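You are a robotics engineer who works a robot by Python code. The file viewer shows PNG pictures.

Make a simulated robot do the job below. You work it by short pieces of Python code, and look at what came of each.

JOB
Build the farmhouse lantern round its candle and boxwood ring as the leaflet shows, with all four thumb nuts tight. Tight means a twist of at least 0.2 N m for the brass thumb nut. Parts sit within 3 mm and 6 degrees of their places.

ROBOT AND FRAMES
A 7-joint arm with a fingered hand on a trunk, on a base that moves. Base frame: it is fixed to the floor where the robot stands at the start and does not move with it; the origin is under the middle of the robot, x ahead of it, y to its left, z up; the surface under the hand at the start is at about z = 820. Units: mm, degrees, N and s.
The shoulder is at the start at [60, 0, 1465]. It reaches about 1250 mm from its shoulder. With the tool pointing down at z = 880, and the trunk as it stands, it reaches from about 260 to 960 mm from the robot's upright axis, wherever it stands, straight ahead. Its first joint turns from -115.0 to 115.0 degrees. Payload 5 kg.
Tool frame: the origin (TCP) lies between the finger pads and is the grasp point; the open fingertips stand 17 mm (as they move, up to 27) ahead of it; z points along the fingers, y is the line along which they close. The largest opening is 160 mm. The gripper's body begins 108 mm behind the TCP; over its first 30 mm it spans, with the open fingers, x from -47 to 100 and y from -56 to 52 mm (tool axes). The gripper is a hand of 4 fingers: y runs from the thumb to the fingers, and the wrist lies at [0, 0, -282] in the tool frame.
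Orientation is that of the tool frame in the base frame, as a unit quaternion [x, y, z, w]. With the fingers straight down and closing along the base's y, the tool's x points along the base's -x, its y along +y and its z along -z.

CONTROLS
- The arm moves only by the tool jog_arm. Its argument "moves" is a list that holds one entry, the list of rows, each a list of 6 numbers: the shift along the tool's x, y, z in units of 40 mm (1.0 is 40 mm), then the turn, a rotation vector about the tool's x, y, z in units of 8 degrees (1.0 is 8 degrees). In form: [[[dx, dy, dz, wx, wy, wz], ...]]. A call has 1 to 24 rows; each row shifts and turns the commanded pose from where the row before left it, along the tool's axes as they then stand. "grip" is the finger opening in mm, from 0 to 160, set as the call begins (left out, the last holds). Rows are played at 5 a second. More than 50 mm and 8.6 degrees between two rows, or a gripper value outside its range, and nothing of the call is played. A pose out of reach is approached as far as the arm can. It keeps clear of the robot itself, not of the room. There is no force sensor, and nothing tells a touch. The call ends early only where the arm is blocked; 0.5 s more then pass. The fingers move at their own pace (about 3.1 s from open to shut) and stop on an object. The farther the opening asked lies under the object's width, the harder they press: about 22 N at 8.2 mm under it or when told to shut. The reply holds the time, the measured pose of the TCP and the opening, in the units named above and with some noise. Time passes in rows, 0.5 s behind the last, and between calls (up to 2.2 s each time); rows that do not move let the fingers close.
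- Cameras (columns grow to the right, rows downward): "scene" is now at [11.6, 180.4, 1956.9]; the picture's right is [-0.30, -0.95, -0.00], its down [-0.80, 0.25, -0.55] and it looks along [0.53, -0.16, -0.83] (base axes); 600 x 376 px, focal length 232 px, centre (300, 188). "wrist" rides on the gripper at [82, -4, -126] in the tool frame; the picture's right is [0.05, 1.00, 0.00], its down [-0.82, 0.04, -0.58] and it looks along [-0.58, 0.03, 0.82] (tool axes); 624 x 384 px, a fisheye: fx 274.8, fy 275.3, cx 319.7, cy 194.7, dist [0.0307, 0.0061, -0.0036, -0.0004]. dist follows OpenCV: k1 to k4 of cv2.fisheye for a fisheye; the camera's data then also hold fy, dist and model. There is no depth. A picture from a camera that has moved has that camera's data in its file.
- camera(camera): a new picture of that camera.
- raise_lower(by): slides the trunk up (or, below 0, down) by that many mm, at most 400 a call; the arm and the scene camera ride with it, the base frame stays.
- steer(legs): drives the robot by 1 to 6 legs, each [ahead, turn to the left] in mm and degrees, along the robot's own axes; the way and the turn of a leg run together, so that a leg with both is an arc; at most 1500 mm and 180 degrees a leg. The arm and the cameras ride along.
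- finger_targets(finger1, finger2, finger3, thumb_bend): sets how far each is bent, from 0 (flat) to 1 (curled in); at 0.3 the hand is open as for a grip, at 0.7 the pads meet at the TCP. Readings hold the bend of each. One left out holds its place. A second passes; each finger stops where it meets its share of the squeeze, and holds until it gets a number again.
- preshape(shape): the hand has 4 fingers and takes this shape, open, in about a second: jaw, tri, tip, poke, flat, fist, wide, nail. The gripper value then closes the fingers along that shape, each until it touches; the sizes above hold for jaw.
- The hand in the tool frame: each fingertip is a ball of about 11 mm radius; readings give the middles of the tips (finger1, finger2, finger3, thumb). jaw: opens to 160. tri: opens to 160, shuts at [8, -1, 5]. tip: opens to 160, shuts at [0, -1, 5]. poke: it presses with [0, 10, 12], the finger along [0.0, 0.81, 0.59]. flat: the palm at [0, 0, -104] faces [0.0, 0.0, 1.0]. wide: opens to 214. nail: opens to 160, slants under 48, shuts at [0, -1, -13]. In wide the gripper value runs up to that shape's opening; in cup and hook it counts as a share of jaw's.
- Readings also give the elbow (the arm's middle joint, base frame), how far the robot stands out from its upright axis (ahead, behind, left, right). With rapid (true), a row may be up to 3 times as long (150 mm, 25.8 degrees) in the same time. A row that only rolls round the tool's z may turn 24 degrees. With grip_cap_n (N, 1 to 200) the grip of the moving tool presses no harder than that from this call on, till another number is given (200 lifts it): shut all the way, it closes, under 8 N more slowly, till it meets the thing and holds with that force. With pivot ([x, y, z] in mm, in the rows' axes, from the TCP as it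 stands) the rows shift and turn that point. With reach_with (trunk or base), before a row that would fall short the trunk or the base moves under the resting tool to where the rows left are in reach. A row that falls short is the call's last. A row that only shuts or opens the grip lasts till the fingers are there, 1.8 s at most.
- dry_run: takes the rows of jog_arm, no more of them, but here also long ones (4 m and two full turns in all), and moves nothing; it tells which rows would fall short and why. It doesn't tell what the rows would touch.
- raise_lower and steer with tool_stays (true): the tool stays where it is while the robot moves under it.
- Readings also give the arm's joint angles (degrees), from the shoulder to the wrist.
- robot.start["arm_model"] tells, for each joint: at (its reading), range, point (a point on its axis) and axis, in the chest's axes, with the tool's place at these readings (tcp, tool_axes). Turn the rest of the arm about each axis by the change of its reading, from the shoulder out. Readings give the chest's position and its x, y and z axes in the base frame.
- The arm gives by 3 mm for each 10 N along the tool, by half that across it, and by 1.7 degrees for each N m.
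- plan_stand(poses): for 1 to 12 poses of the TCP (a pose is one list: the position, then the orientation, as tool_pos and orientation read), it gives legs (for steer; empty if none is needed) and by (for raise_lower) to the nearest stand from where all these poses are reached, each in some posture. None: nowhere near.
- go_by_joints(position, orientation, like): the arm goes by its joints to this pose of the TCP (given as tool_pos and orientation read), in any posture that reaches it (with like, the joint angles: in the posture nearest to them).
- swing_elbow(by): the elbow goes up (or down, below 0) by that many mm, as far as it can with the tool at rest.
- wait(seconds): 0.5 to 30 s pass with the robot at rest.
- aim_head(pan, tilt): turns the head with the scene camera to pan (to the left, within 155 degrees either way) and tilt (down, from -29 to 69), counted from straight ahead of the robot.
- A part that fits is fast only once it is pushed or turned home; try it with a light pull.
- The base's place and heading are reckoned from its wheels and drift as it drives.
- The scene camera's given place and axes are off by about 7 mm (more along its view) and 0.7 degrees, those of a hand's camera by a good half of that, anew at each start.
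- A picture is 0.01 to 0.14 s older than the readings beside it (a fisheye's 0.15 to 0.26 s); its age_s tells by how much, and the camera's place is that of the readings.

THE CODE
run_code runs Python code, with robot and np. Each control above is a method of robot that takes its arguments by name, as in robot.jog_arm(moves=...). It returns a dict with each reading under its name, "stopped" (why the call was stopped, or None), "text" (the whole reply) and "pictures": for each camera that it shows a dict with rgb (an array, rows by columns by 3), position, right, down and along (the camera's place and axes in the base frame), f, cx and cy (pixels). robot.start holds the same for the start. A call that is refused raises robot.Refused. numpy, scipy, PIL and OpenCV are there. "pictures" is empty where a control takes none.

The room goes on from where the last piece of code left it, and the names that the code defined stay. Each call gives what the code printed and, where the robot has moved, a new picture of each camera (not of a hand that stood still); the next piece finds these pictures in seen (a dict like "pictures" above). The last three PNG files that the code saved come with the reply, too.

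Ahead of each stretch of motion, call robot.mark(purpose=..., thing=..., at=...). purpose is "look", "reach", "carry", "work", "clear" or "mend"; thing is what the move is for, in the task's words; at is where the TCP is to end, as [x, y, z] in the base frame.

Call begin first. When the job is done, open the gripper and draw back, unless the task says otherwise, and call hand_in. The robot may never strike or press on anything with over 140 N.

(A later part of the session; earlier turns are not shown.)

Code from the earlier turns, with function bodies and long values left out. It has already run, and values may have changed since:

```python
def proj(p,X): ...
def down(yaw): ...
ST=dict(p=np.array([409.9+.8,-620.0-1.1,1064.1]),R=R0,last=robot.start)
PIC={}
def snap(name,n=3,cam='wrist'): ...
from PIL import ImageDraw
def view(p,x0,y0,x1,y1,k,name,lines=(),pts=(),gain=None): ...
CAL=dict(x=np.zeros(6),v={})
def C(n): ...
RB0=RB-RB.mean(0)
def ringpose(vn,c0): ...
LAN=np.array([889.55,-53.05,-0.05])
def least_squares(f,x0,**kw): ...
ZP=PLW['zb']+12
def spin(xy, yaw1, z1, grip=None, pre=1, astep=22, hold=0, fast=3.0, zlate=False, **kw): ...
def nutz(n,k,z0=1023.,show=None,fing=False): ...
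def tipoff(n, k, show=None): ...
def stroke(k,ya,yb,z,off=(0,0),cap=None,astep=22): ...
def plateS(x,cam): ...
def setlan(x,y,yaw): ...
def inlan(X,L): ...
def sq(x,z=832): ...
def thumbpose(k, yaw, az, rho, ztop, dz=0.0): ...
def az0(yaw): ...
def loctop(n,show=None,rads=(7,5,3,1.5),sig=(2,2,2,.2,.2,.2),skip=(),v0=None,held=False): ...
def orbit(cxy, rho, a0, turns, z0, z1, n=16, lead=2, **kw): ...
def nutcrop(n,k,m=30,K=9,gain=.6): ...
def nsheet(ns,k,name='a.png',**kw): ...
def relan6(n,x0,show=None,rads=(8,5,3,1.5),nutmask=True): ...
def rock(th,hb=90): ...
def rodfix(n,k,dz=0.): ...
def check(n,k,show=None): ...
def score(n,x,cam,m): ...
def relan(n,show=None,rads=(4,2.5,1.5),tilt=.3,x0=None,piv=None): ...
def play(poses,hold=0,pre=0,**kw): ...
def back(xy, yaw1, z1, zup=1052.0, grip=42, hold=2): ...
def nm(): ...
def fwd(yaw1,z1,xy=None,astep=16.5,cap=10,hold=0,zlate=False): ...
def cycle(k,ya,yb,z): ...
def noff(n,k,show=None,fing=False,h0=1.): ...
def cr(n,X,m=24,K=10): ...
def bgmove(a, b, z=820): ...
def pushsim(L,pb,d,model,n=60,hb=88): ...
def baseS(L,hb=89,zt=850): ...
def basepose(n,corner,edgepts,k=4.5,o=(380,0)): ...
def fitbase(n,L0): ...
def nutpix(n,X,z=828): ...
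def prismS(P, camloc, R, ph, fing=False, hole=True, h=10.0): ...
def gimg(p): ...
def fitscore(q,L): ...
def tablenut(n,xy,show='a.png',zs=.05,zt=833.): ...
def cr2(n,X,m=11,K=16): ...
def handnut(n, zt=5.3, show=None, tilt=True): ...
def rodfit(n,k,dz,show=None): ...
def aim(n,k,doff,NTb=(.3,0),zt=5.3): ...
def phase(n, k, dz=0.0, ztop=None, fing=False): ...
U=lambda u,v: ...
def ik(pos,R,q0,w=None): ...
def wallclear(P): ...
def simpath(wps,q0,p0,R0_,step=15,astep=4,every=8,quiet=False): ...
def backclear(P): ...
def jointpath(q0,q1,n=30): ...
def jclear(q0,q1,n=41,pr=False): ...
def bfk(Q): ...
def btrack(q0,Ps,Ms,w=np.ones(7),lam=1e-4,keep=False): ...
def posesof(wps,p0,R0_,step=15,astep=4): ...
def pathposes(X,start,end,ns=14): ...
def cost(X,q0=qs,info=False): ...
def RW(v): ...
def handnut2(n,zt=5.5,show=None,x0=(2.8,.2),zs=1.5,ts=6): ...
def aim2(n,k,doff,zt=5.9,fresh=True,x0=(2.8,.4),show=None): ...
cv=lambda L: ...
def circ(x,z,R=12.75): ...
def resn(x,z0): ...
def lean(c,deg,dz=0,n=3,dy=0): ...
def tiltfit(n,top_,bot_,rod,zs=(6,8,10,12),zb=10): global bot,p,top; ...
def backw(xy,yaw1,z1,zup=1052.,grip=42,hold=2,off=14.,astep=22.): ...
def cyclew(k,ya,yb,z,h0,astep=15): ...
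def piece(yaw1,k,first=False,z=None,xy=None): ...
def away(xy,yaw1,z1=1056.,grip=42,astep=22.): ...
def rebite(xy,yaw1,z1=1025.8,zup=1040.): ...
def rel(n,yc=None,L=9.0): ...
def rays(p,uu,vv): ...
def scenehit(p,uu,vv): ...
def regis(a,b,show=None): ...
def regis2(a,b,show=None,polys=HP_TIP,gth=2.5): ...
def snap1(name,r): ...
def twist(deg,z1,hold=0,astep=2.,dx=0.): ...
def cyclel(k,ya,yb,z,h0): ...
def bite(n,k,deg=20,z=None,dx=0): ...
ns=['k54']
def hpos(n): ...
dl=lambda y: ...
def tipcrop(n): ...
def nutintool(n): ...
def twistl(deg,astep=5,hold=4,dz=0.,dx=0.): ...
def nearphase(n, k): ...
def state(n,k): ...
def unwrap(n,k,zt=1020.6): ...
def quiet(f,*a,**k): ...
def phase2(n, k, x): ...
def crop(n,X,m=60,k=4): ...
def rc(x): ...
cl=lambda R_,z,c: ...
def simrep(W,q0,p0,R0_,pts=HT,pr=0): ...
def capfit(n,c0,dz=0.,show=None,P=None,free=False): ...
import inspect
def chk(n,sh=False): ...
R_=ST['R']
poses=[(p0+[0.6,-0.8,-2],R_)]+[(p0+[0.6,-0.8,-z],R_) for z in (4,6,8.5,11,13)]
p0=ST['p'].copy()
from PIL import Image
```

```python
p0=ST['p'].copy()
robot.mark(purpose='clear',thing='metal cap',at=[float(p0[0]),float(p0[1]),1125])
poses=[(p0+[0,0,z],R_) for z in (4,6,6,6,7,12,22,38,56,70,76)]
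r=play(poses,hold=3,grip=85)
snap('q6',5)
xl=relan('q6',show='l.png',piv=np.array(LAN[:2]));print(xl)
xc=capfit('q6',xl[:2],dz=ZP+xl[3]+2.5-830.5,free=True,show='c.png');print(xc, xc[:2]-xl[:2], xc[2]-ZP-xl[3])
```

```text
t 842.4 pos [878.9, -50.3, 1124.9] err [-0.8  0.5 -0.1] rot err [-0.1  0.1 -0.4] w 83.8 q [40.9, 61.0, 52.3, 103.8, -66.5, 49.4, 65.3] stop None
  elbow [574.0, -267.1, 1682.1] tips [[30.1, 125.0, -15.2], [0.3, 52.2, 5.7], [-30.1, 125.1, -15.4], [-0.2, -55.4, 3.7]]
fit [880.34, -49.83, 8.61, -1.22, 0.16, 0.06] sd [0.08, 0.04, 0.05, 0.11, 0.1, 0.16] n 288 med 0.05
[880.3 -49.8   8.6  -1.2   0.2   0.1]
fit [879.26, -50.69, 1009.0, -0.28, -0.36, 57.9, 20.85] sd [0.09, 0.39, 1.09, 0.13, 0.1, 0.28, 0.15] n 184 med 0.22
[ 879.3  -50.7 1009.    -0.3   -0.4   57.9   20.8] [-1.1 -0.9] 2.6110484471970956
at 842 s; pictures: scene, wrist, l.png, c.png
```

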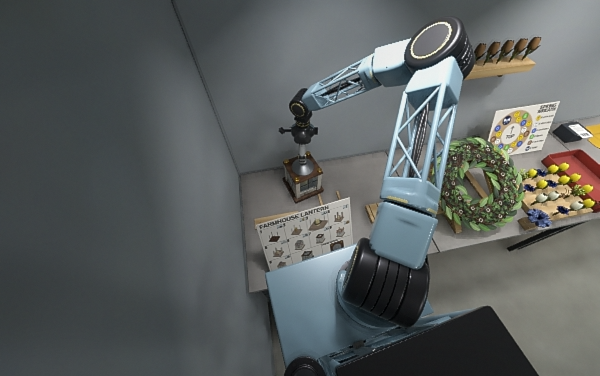

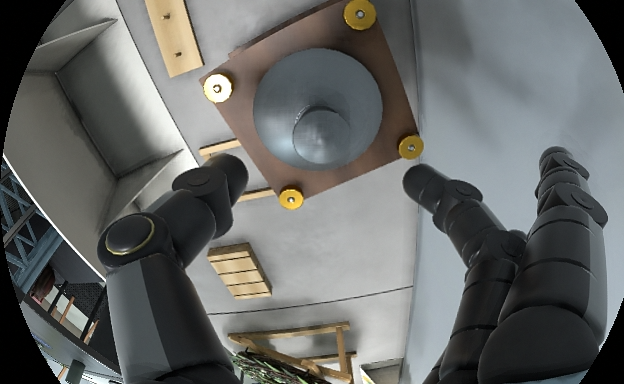

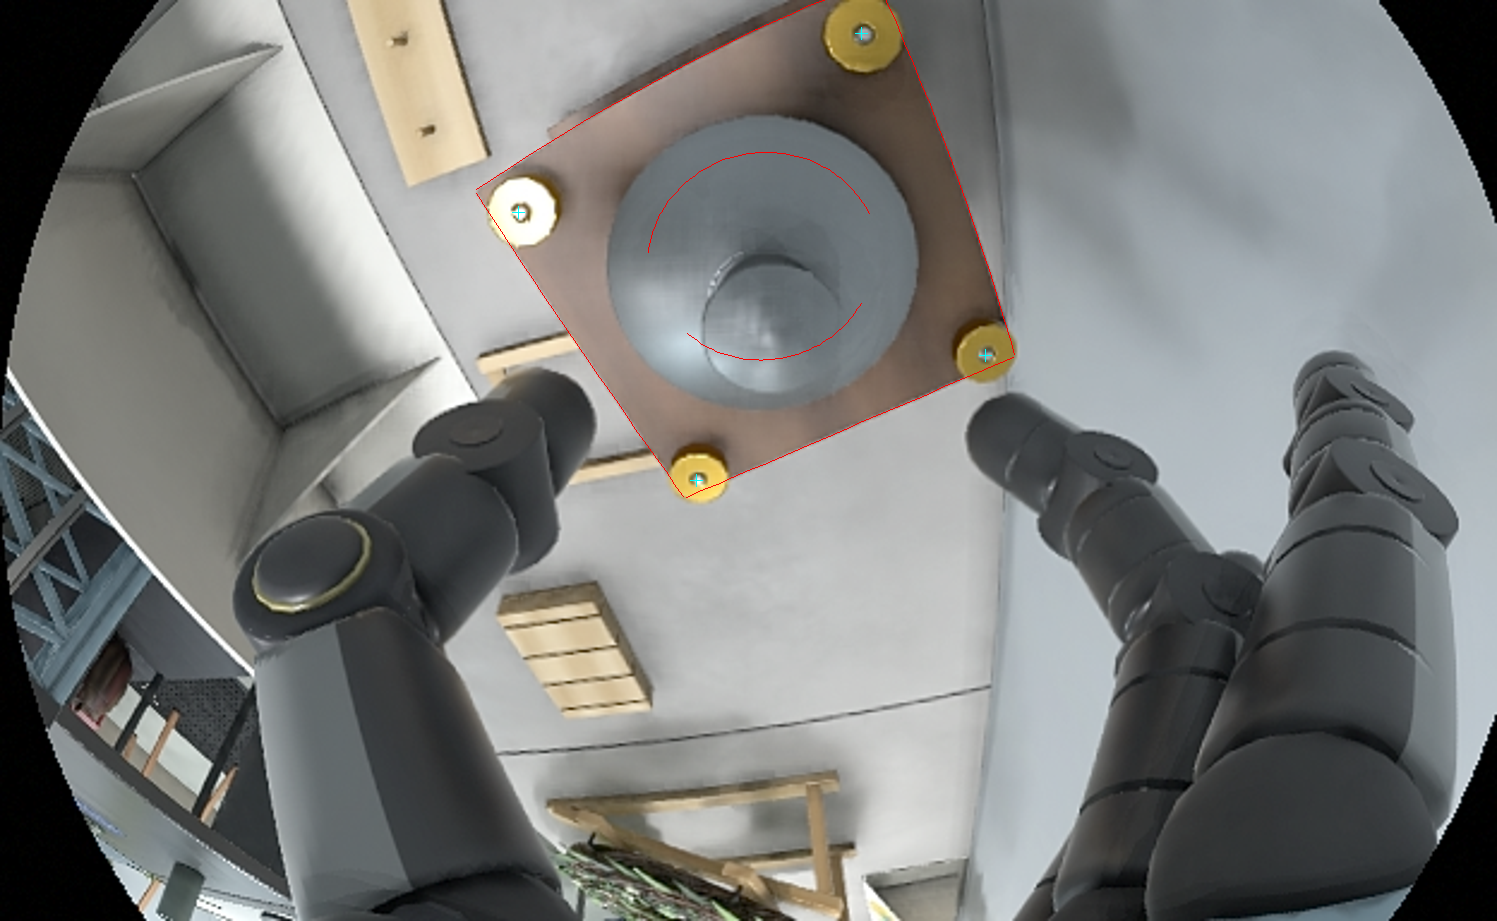

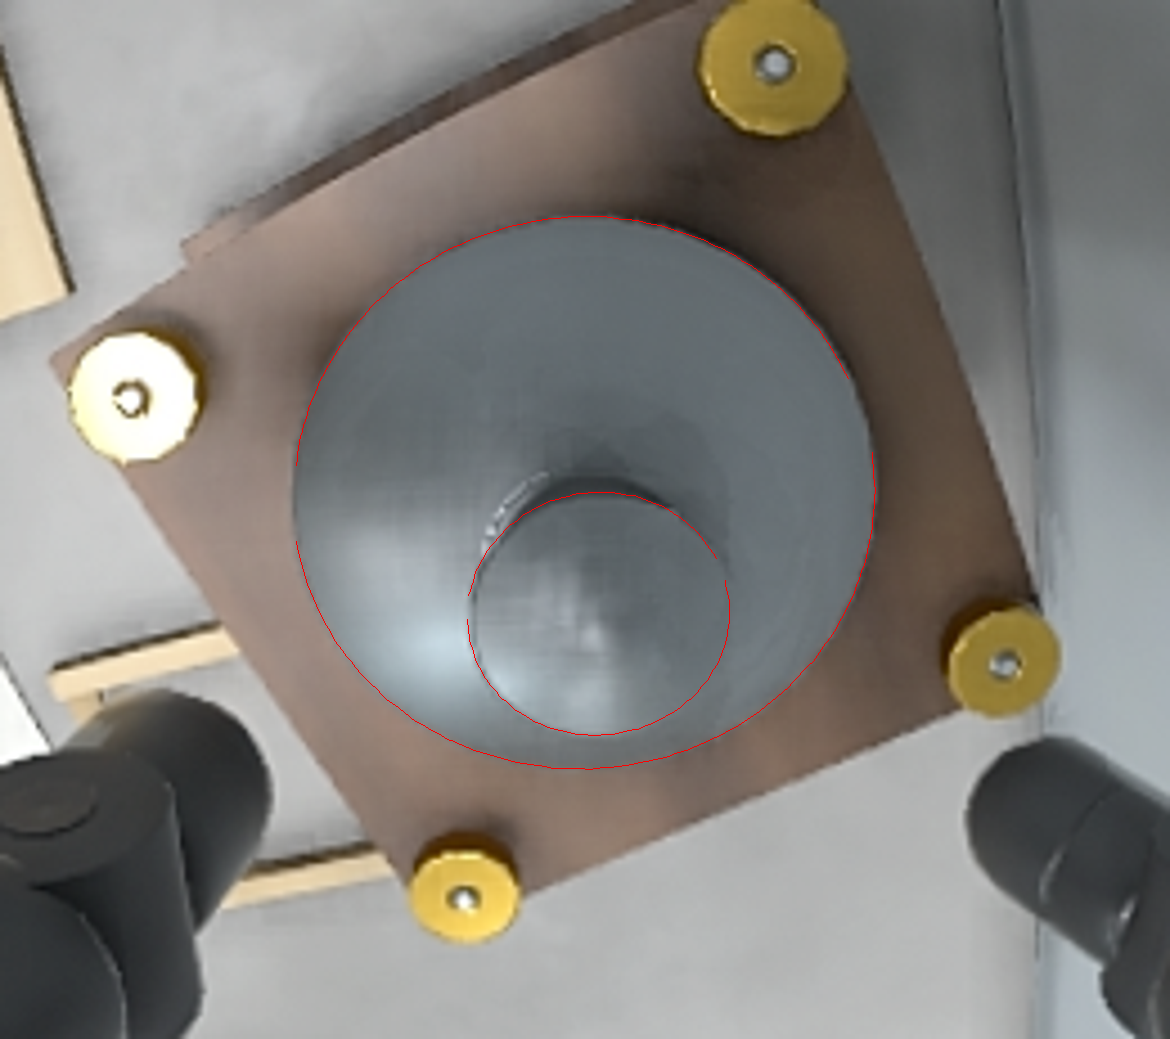

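```python
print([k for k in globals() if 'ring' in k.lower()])
for n in ('k54','k59','m51'):
    view(PIC[n],0,0,624,384,2.2,n+'.png',gain=.65);print(n,PIC[n]['position'])
q0=np.array(ST['last']['joint angles'])
for tgt,yw in (((740,-150,1165),-20),((720,-220,1150),10),((700,-260,1130),20)):
    W=[(np.array(tgt,float),down(yw))]
    simrep(W,q0,ST['p'],ST['R'])
```

```text
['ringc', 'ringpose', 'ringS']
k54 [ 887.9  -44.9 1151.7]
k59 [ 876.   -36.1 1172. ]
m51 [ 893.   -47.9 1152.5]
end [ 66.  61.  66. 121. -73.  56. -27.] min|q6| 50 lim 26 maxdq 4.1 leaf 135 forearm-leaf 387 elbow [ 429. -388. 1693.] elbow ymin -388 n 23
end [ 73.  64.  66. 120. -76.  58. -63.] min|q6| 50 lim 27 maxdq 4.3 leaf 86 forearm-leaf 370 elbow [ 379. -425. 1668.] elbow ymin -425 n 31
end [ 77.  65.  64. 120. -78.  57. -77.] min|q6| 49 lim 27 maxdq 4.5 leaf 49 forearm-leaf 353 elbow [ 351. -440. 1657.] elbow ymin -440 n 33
at 842 s; pictures: k54.png, k59.png, m51.png
```

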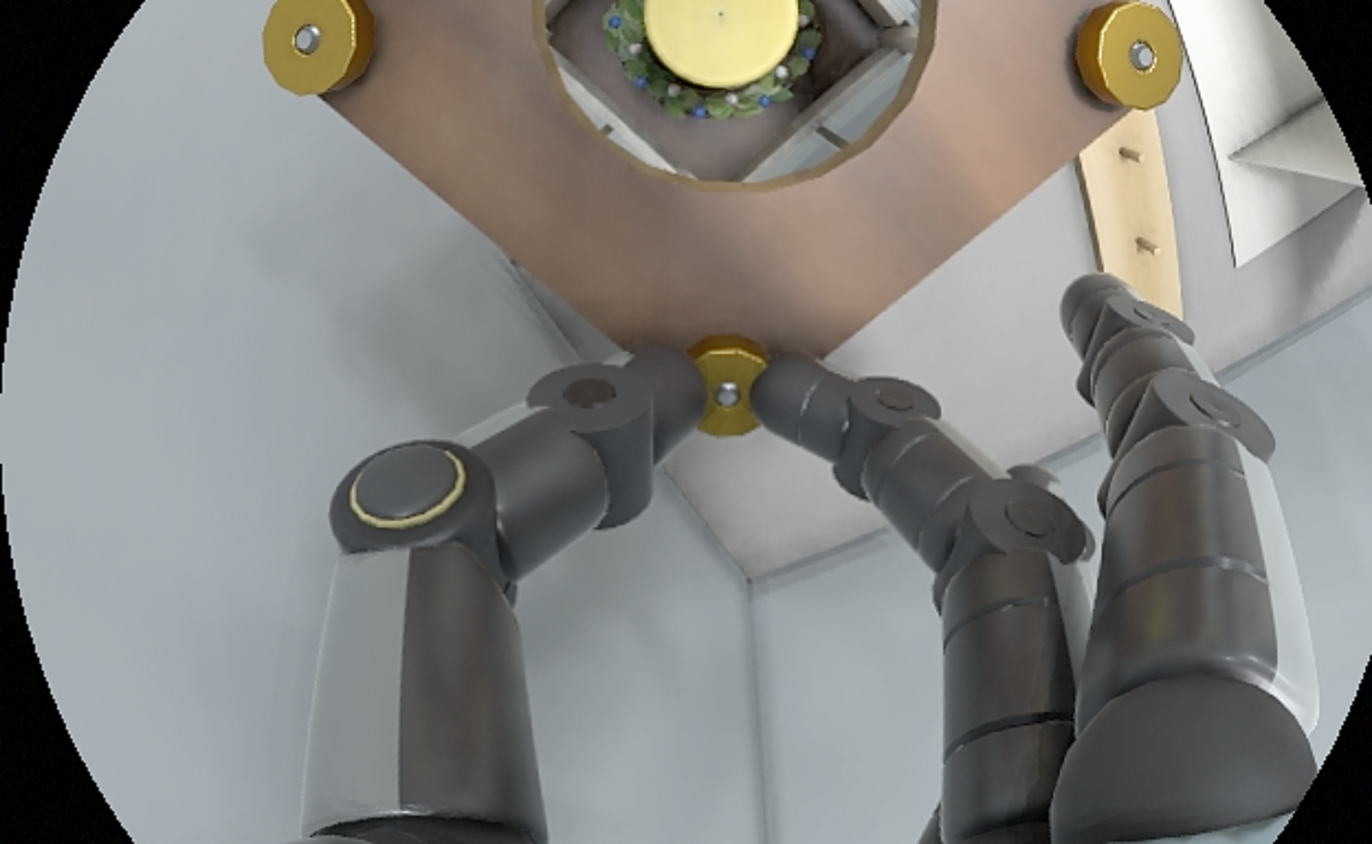

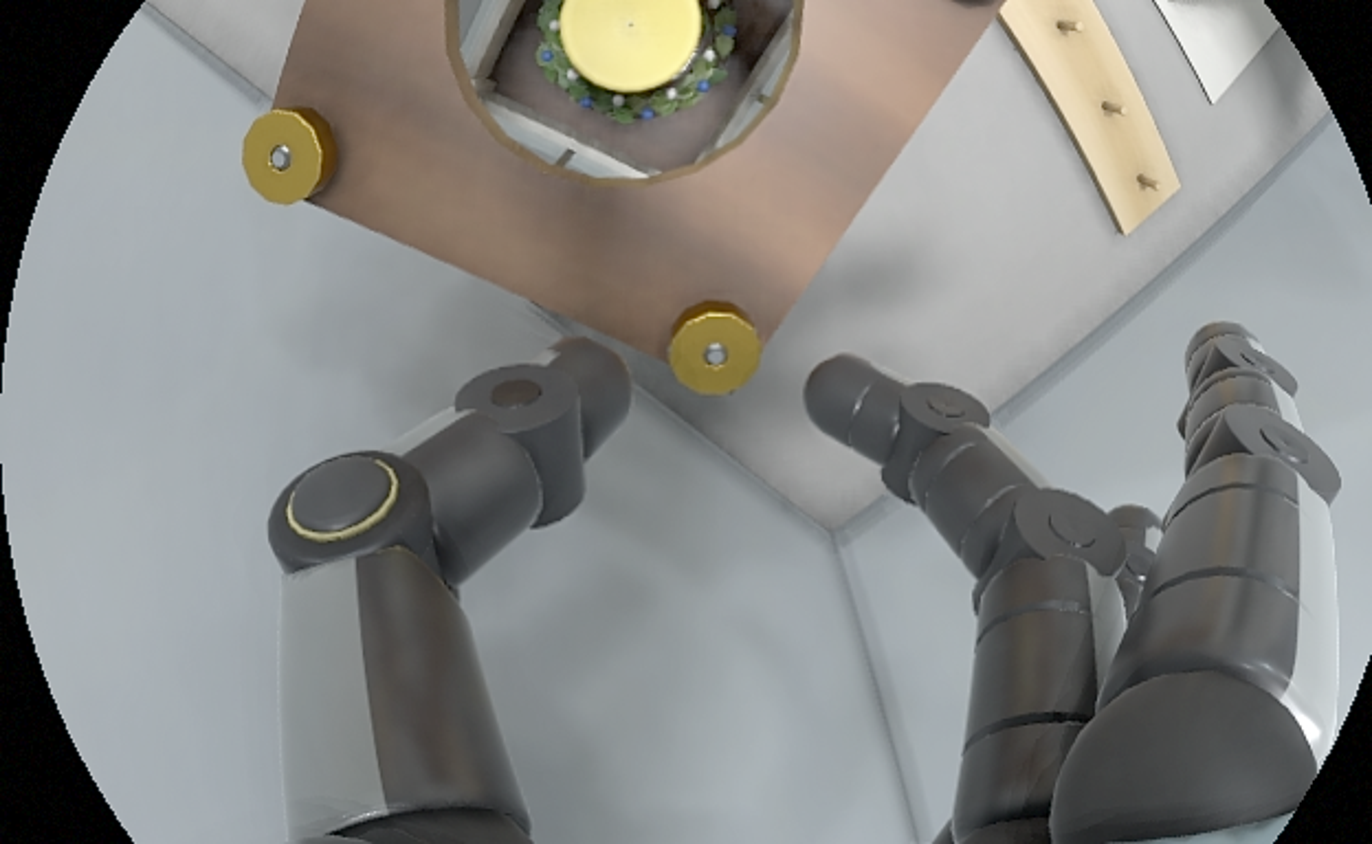

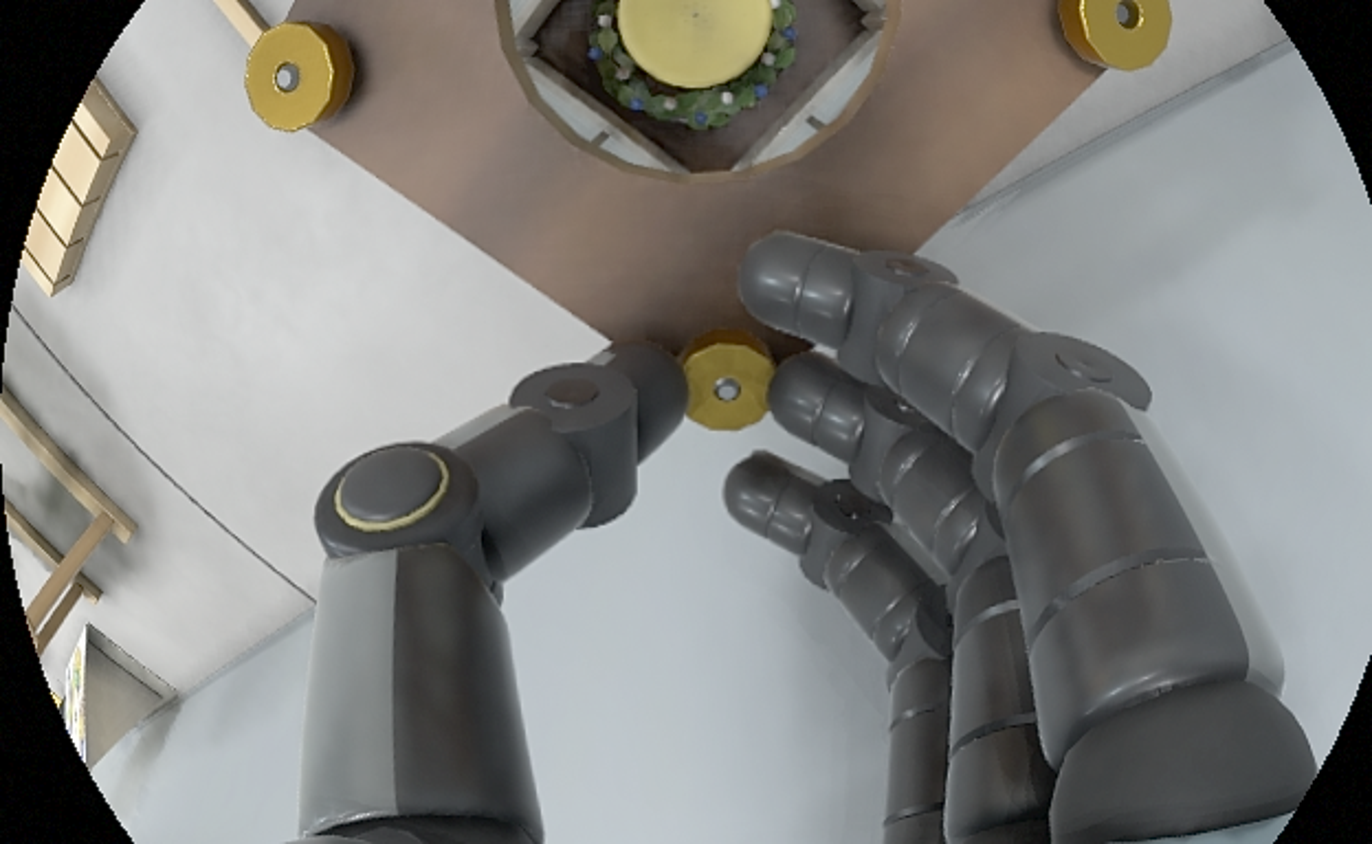

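```python
for n in ('r6','r7','r8','r9'):print(n,PIC[n]['position'],PIC[n]['cp'])
view(PIC['k59'],220,0,360,80,10,'a.png',gain=.7)
view(PIC['k54'],260,0,400,80,10,'b.png',gain=.7)
view(PIC['r9'],0,0,624,384,2.2,'c.png',gain=.7)
```

```text
[848.2 143.  844.9]
r6 [852.4  59.3 989.2] [846.8 143.3 862.3]
r7 [ 892.1 -136.9 1089.9] [886.8 -53.6 964.5]
r8 [ 892.9 -136.1  988.7] [888.  -53.5 862.5]
r9 [ 893.1 -136.6  988.8] [888.3 -53.4 862.6]
at 842 s; pictures: a.png, b.png, c.png
```

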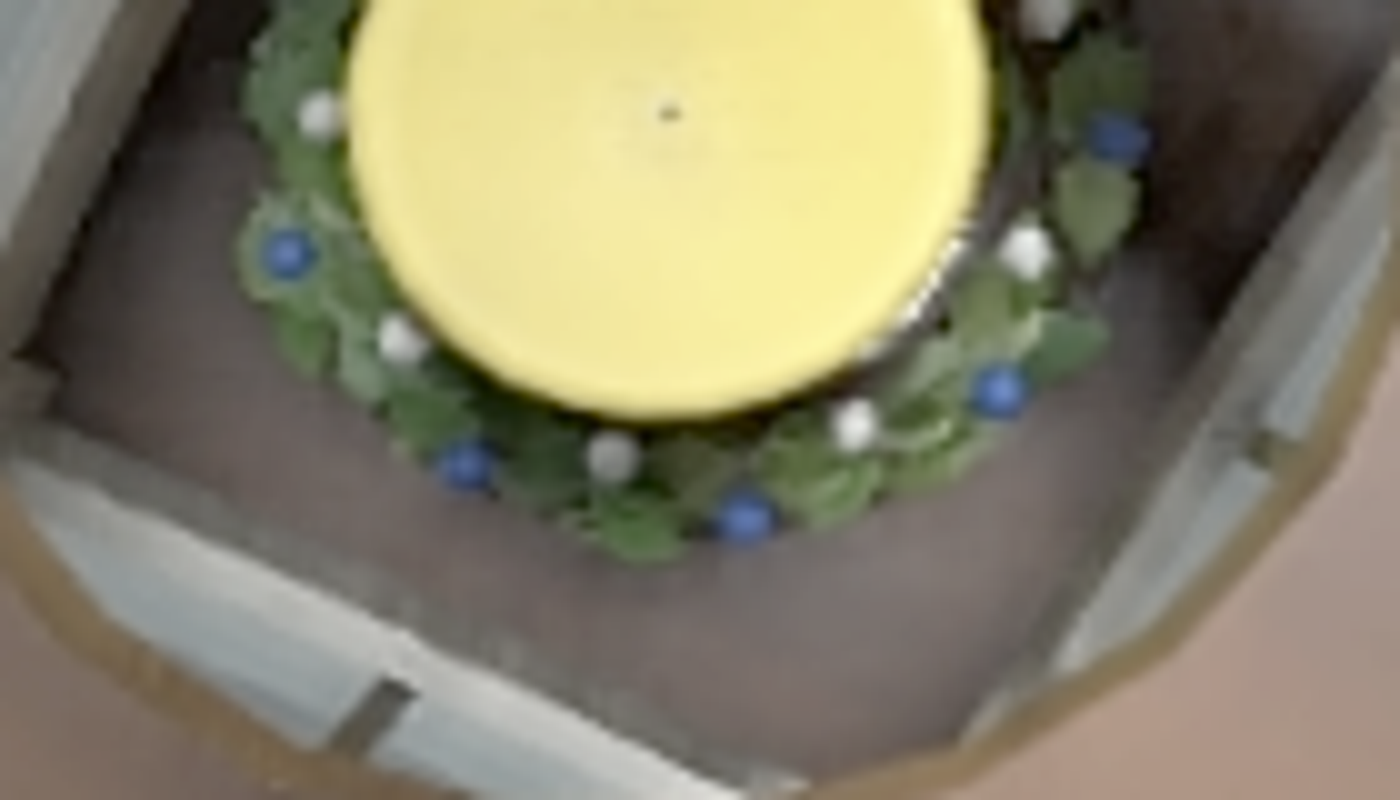

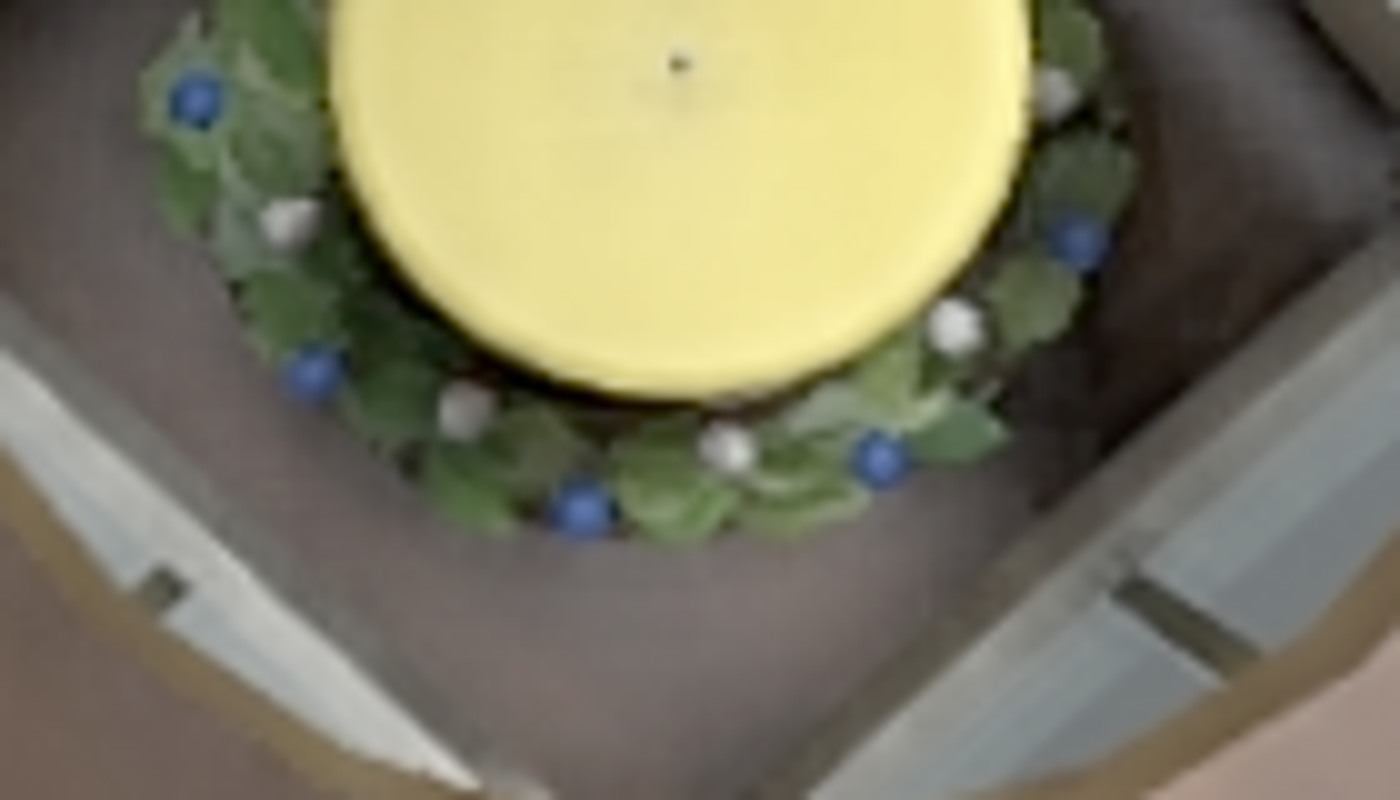

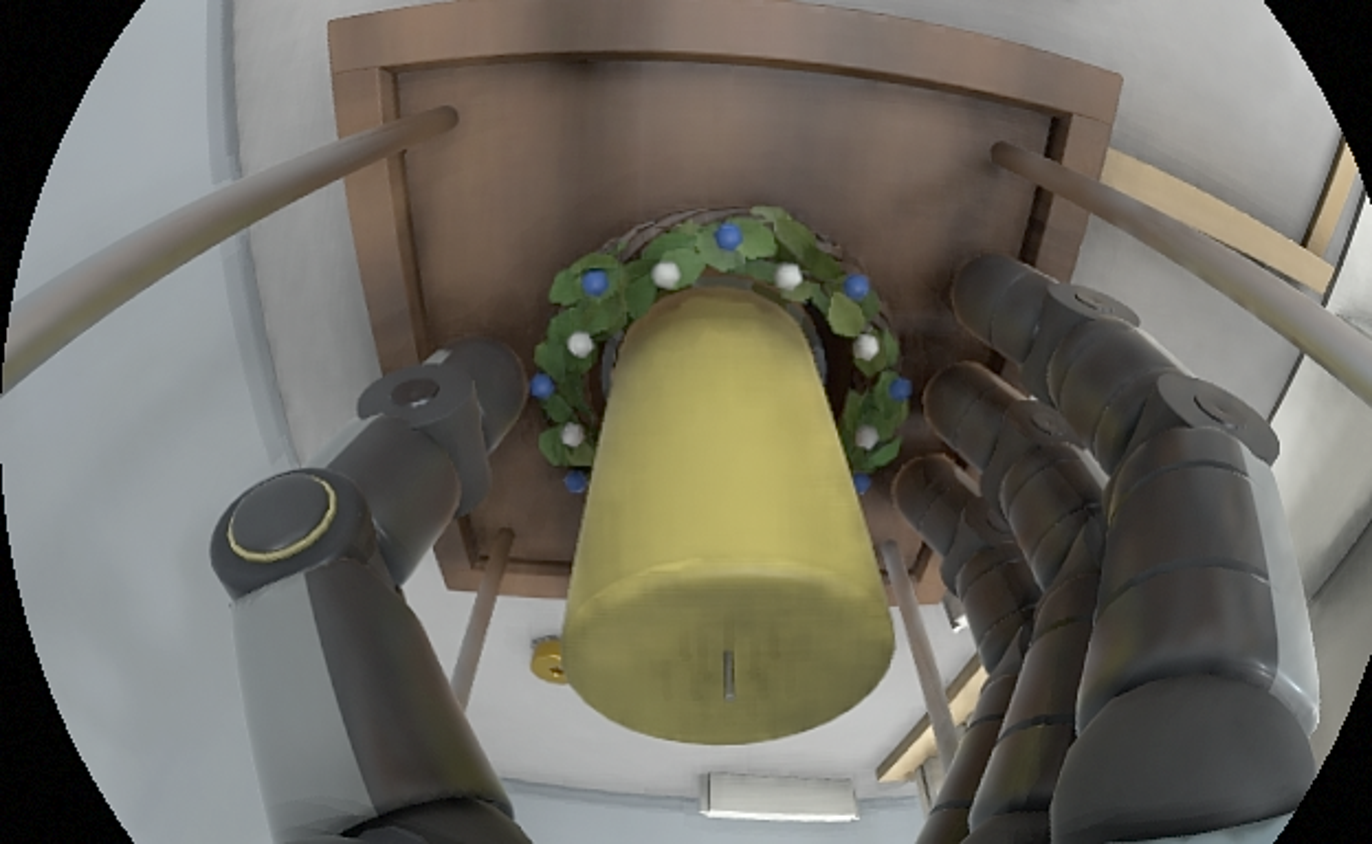

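```python
print(ns[:18]);print(np.c_[np.hypot(*RB0[:,:2].T),np.degrees(np.arctan2(RB0[:,1],RB0[:,0])),RB0[:,2]].round(1))
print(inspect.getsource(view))
x9=ringpose('r9',np.array([888.3,-53.4,862.6-8]))
print(x9)
```

```text
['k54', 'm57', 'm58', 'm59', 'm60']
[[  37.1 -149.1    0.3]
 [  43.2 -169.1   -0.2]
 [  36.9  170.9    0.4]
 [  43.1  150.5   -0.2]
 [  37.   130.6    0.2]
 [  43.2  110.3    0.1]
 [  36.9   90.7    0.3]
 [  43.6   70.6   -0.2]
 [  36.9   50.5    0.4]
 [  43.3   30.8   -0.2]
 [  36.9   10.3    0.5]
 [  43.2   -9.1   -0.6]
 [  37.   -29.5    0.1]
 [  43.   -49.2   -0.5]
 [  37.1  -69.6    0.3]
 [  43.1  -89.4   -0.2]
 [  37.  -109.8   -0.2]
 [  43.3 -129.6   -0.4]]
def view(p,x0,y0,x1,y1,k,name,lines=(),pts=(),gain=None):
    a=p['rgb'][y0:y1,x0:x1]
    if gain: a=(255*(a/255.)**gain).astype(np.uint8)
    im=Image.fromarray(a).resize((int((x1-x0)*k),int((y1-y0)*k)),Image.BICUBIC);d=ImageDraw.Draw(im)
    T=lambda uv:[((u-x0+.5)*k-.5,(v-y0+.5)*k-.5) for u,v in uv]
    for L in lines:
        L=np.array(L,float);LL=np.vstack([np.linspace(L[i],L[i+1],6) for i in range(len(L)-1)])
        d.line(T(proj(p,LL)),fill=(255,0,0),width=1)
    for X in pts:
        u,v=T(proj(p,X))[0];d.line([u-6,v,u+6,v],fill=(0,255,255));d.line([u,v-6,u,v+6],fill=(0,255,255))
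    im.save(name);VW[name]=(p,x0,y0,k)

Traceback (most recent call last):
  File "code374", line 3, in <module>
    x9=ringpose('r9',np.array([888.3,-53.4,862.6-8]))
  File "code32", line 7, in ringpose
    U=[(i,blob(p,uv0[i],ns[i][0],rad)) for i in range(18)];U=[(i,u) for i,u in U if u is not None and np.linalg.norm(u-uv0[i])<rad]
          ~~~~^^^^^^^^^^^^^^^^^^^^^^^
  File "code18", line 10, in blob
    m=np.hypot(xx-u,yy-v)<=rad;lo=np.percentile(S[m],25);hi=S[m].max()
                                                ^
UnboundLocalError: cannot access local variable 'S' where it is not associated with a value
at 842 s; pictures: none, as the robot has not moved
```

```python
D={'k59':(220,'W',[(320,115),(288,252),(402,340),(465,466),(613,457),(746,517),(855,423),(998,391),(1025,250),(1117,140)]),
   'k54':(260,'B',[(197,100),(290,222),(314,373),(465,408),(583,511),(727,450),(880,460),(955,325),(1079,242),(1052,92)])}
for n,(u0,first,pp) in D.items():
    xl=relan(n,piv=np.array(LAN[:2]));p=C(n)
    uv=(np.array(pp)+.5)/10-.5+[u0,0]
    rad=np.array([37,43.2]*5 if first=='W' else [43.2,37]*5)
    best=None
    for sg in(1,-1):
        for ph in range(0,360,60):
            f=lambda x:(proj(p,np.c_[x[0]+rad*np.cos(np.radians(x[3]+sg*20*np.arange(10))),x[1]+rad*np.sin(np.radians(x[3]+sg*20*np.arange(10))),x[2]+0*rad])-uv).ravel()
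            rr=least_squares(f,[xl[0],xl[1],860,ph])
            if best is None or rr.cost<best.cost:best=rr
    print(n,best.x,'rms',np.sqrt(np.mean(best.fun**2)),'offset',best.x[:2]-xl[:2],xl)
```

```text
fit [881.78, -49.84, 8.58, 0.35, 0.54, 0.3] sd [0.06, 0.11, 0.07, 0.12, 0.16, 0.15] n 246 med 0.07
k59 [880.2 -53.6 864.2 304.9] rms 0.15216618200757992 offset [-1.6 -3.7] [881.8 -49.8   8.6   0.3   0.5   0.3]
fit [880.63, -49.29, 9.2, -0.71, -0.35, -0.4] sd [0.18, 0.48, 0.18, 0.47, 0.35, 0.33] n 193 med 0.05
k54 [879.4 -53.3 863.7 -34.4] rms 0.1729163217884568 offset [-1.3 -4. ] [880.6 -49.3   9.2  -0.7  -0.3  -0.4]
at 842 s; pictures: none, as the robot has not moved
```

```python
L=[]
for i,(n,p) in enumerate(PIC.items()):
    if 'cR' not in p or p['rgb'].shape[0]!=384: continue
    c=p['position']
    if np.hypot(c[0]-885,c[1]+55)<75 and c[2]>1040:
        ax=p['cR'].apply([-1,0,0]);L.append((n,i,c.round(0),round(np.degrees(np.arctan2(ax[1],ax[0]))),p.get('clock')))
for l in L:print(l)
print(PIC['k59'].keys())
print({k:(v if k!='v' else len(v)) for k,v in CAL.items()})
```

```text
('p5', 29, array([ 832.,  -53., 1289.]), 90, None)
('p6', 30, array([ 832.,  -53., 1289.]), 90, None)
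('p7', 31, array([ 832.,  -53., 1289.]), 90, None)
('p8', 32, array([ 821.,  -78., 1282.]), 88, None)
('p9', 33, array([ 822.,  -75., 1280.]), 89, None)
('p10', 34, array([ 822.,  -74., 1269.]), 89, None)
('p11', 35, array([ 824.,  -74., 1111.]), 88, None)
('p12', 36, array([ 824.,  -74., 1089.]), 88, None)
('p13', 37, array([ 824.,  -76., 1056.]), 88, None)
('q7', 44, array([ 874.,    2., 1052.]), 0, None)
('q8', 45, array([ 873.,    2., 1052.]), 0, None)
('u2', 47, array([ 948.,  -38., 1291.]), -90, None)
('u3', 48, array([ 943.,  -33., 1277.]), -89, None)
('ua1', 49, array([ 942.,  -35., 1276.]), -89, None)
('ua2', 50, array([ 941.,  -34., 1265.]), -89, None)
('ua3', 51, array([ 939.,  -35., 1254.]), -89, None)
('ua4', 52, array([ 939.,  -35., 1254.]), -89, None)
('u5', 53, array([ 941.,  -34., 1098.]), -89, None)
('u6', 54, array([ 940.,  -34., 1097.]), -89, None)
('n10', 143, array([ 840.,  -70., 1197.]), 90, None)
('n11', 144, array([ 835.,  -70., 1169.]), 90, None)
('n12', 145, array([ 836.,  -70., 1168.]), 90, None)
('n13', 146, array([ 840.,  -72., 1166.]), 90, None)
('n14', 147, array([ 839.,  -69., 1165.]), 90, None)
('m8', 157, array([ 838.,  -66., 1154.]), 90, None)
('m9', 159, array([ 845.,  -69., 1153.]), 100, None)
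('m10', 160, array([ 892.,  -38., 1151.]), 140, None)
('m11', 161, array([ 875.,  -53., 1153.]), 125, None)
('m12', 163, array([ 889.,  -80., 1184.]), 153, None)
('m13', 164, array([ 881.,  -31., 1167.]), -160, None)
('m14', 165, array([ 882.,  -33., 1167.]), -160, None)
('m15', 167, array([ 891.,  -55., 1164.]), -160, None)
('m16', 168, array([ 845., -110., 1174.]), 120, None)
('m17', 169, array([ 845., -110., 1153.]), 120, None)
('m18', 170, array([ 852., -106., 1152.]), 125, None)
('tmp', 171, array([ 852., -106., 1152.]), 125, None)
('m19', 172, array([ 844., -110., 1154.]), 120, None)
('m21', 173, array([ 844., -110., 1154.]), 120, None)
('m22', 174, array([ 845., -110., 1153.]), 120, None)
('k20', 208, array([ 922.,  -58., 1155.]), 78, None)
('k21', 209, array([ 915.,  -68., 1194.]), 78, None)
('m51', 231, array([ 893.,  -48., 1152.]), -46, None)
('m52', 233, array([ 941.,  -23., 1154.]), -84, None)
('k51', 254, array([ 905.,  -54., 1181.]), 72, None)
('k52', 255, array([ 912.,  -56., 1151.]), 72, None)
('k53', 256, array([ 914.,  -56., 1152.]), 72, None)
('k54', 257, array([ 888.,  -45., 1152.]), 52, None)
('m57', 258, array([ 864.,  -20., 1153.]), 28, None)
('m58', 259, array([ 854.,    5., 1152.]), 8, None)
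('k56', 263, array([ 897.,  -52., 1151.]), 56, None)
('k57', 264, array([ 898.,  -50., 1157.]), 56, None)
('k58', 265, array([ 874.,  -34., 1155.]), 36, None)
('k59', 266, array([ 876.,  -36., 1172.]), 36, None)
dict_keys(['position', 'right', 'down', 'along', 'f', 'cx', 'cy', 'fy', 'dist', 'model', 'age_s', 'rgb', 'cp', 'cR', 'keys', 'grad'])
{'x': array([-4.9, -0.2,  8.3,  0.1,  0.4,  0.2]), 'v': 88}
at 842 s; pictures: none, as the robot has not moved
```

```python
def sheet(names,fn,k=3.2,box=(190,0,440,130),gain=.65,cols=2):
    w=int((box[2]-box[0])*k);h=int((box[3]-box[1])*k);rows=(len(names)+cols-1)//cols
    S=Image.new('RGB',(w*cols,h*rows))
    for i,n in enumerate(names):
        a=PIC[n]['rgb'][box[1]:box[3],box[0]:box[2]];a=(255*(a/255.)**gain).astype(np.uint8)
        im=Image.fromarray(a).resize((w,h),Image.BICUBIC);ImageDraw.Draw(im).text((5,5),n,fill=(255,0,0));S.paste(im,(w*(i%cols),h*(i//cols)))
    S.save(fn)
sheet(['m10','m11','m12','m13','m15','m18'],'a.png',box=(150,0,450,110),k=3)
sheet(['k20','k21','m51','k51','k56','k58'],'b.png',box=(150,0,450,110),k=3)
print(list(PIC.keys())[130:])
```

```text
['k7', 'k8', 'k9', 'k10', 'n1', 'n2', 'n3', 'n4', 'n5', 'n6', 'n7', 'n8', 'n9', 'n10', 'n11', 'n12', 'n13', 'n14', 'n15', 'm1', 'm1s', 'm2', 'm3', 'm4', 'm5', 'm6', 'm7', 'm8', 'm8s', 'm9', 'm10', 'm11', 'm11s', 'm12', 'm13', 'm14', 'm14s', 'm15', 'm16', 'm17', 'm18', 'tmp', 'm19', 'm21', 'm22', 'm23', 'm24', 'm25', 'm26', 'm27', 'm28', 'm29', 'm30', 'k2s', 'k11', 'm31', 'm32', 'm33', 'm34', 'm35', 'm36', 'm37', 'm38', 'm39', 'm40', 'm41', 'm42', 'm43', 'm44', 'k12', 'k12s', 'k13', 'k14', 'k15', 'k16', 'k17', 'k18', 'k19', 'k20', 'k21', 'k22', 'k23', 'k24', 'k25', 'k26', 'k27', 'k28', 'k29', 's29', 'k30', 'k31', 'k32', 'k33', 'k34', 'k35', 'm45', 'm46',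 'm47', 'm48', 'm49', 'm50', 'm51', 's52', 'm52', 'm53', 'k36', 'k37', 'k38', 'k39', 'k40', 'k41', 'k42', 'k43', 'k44', 'k45', 'k46', 'k46b', 'k47', 'k48', 'k49', 'k50', 'm54', 'm55', 'm56', 'k51', 'k52', 'k53', 'k54', 'm57', 'm58', 'm59', 'm60', 'k55', 'k56', 'k57', 'k58', 'k59', 'k60', 'k61', 'k62', 'k63', 'k64', 'k65', 'k66', 'k67', 'k68']
at 842 s; pictures: a.png, b.png
```

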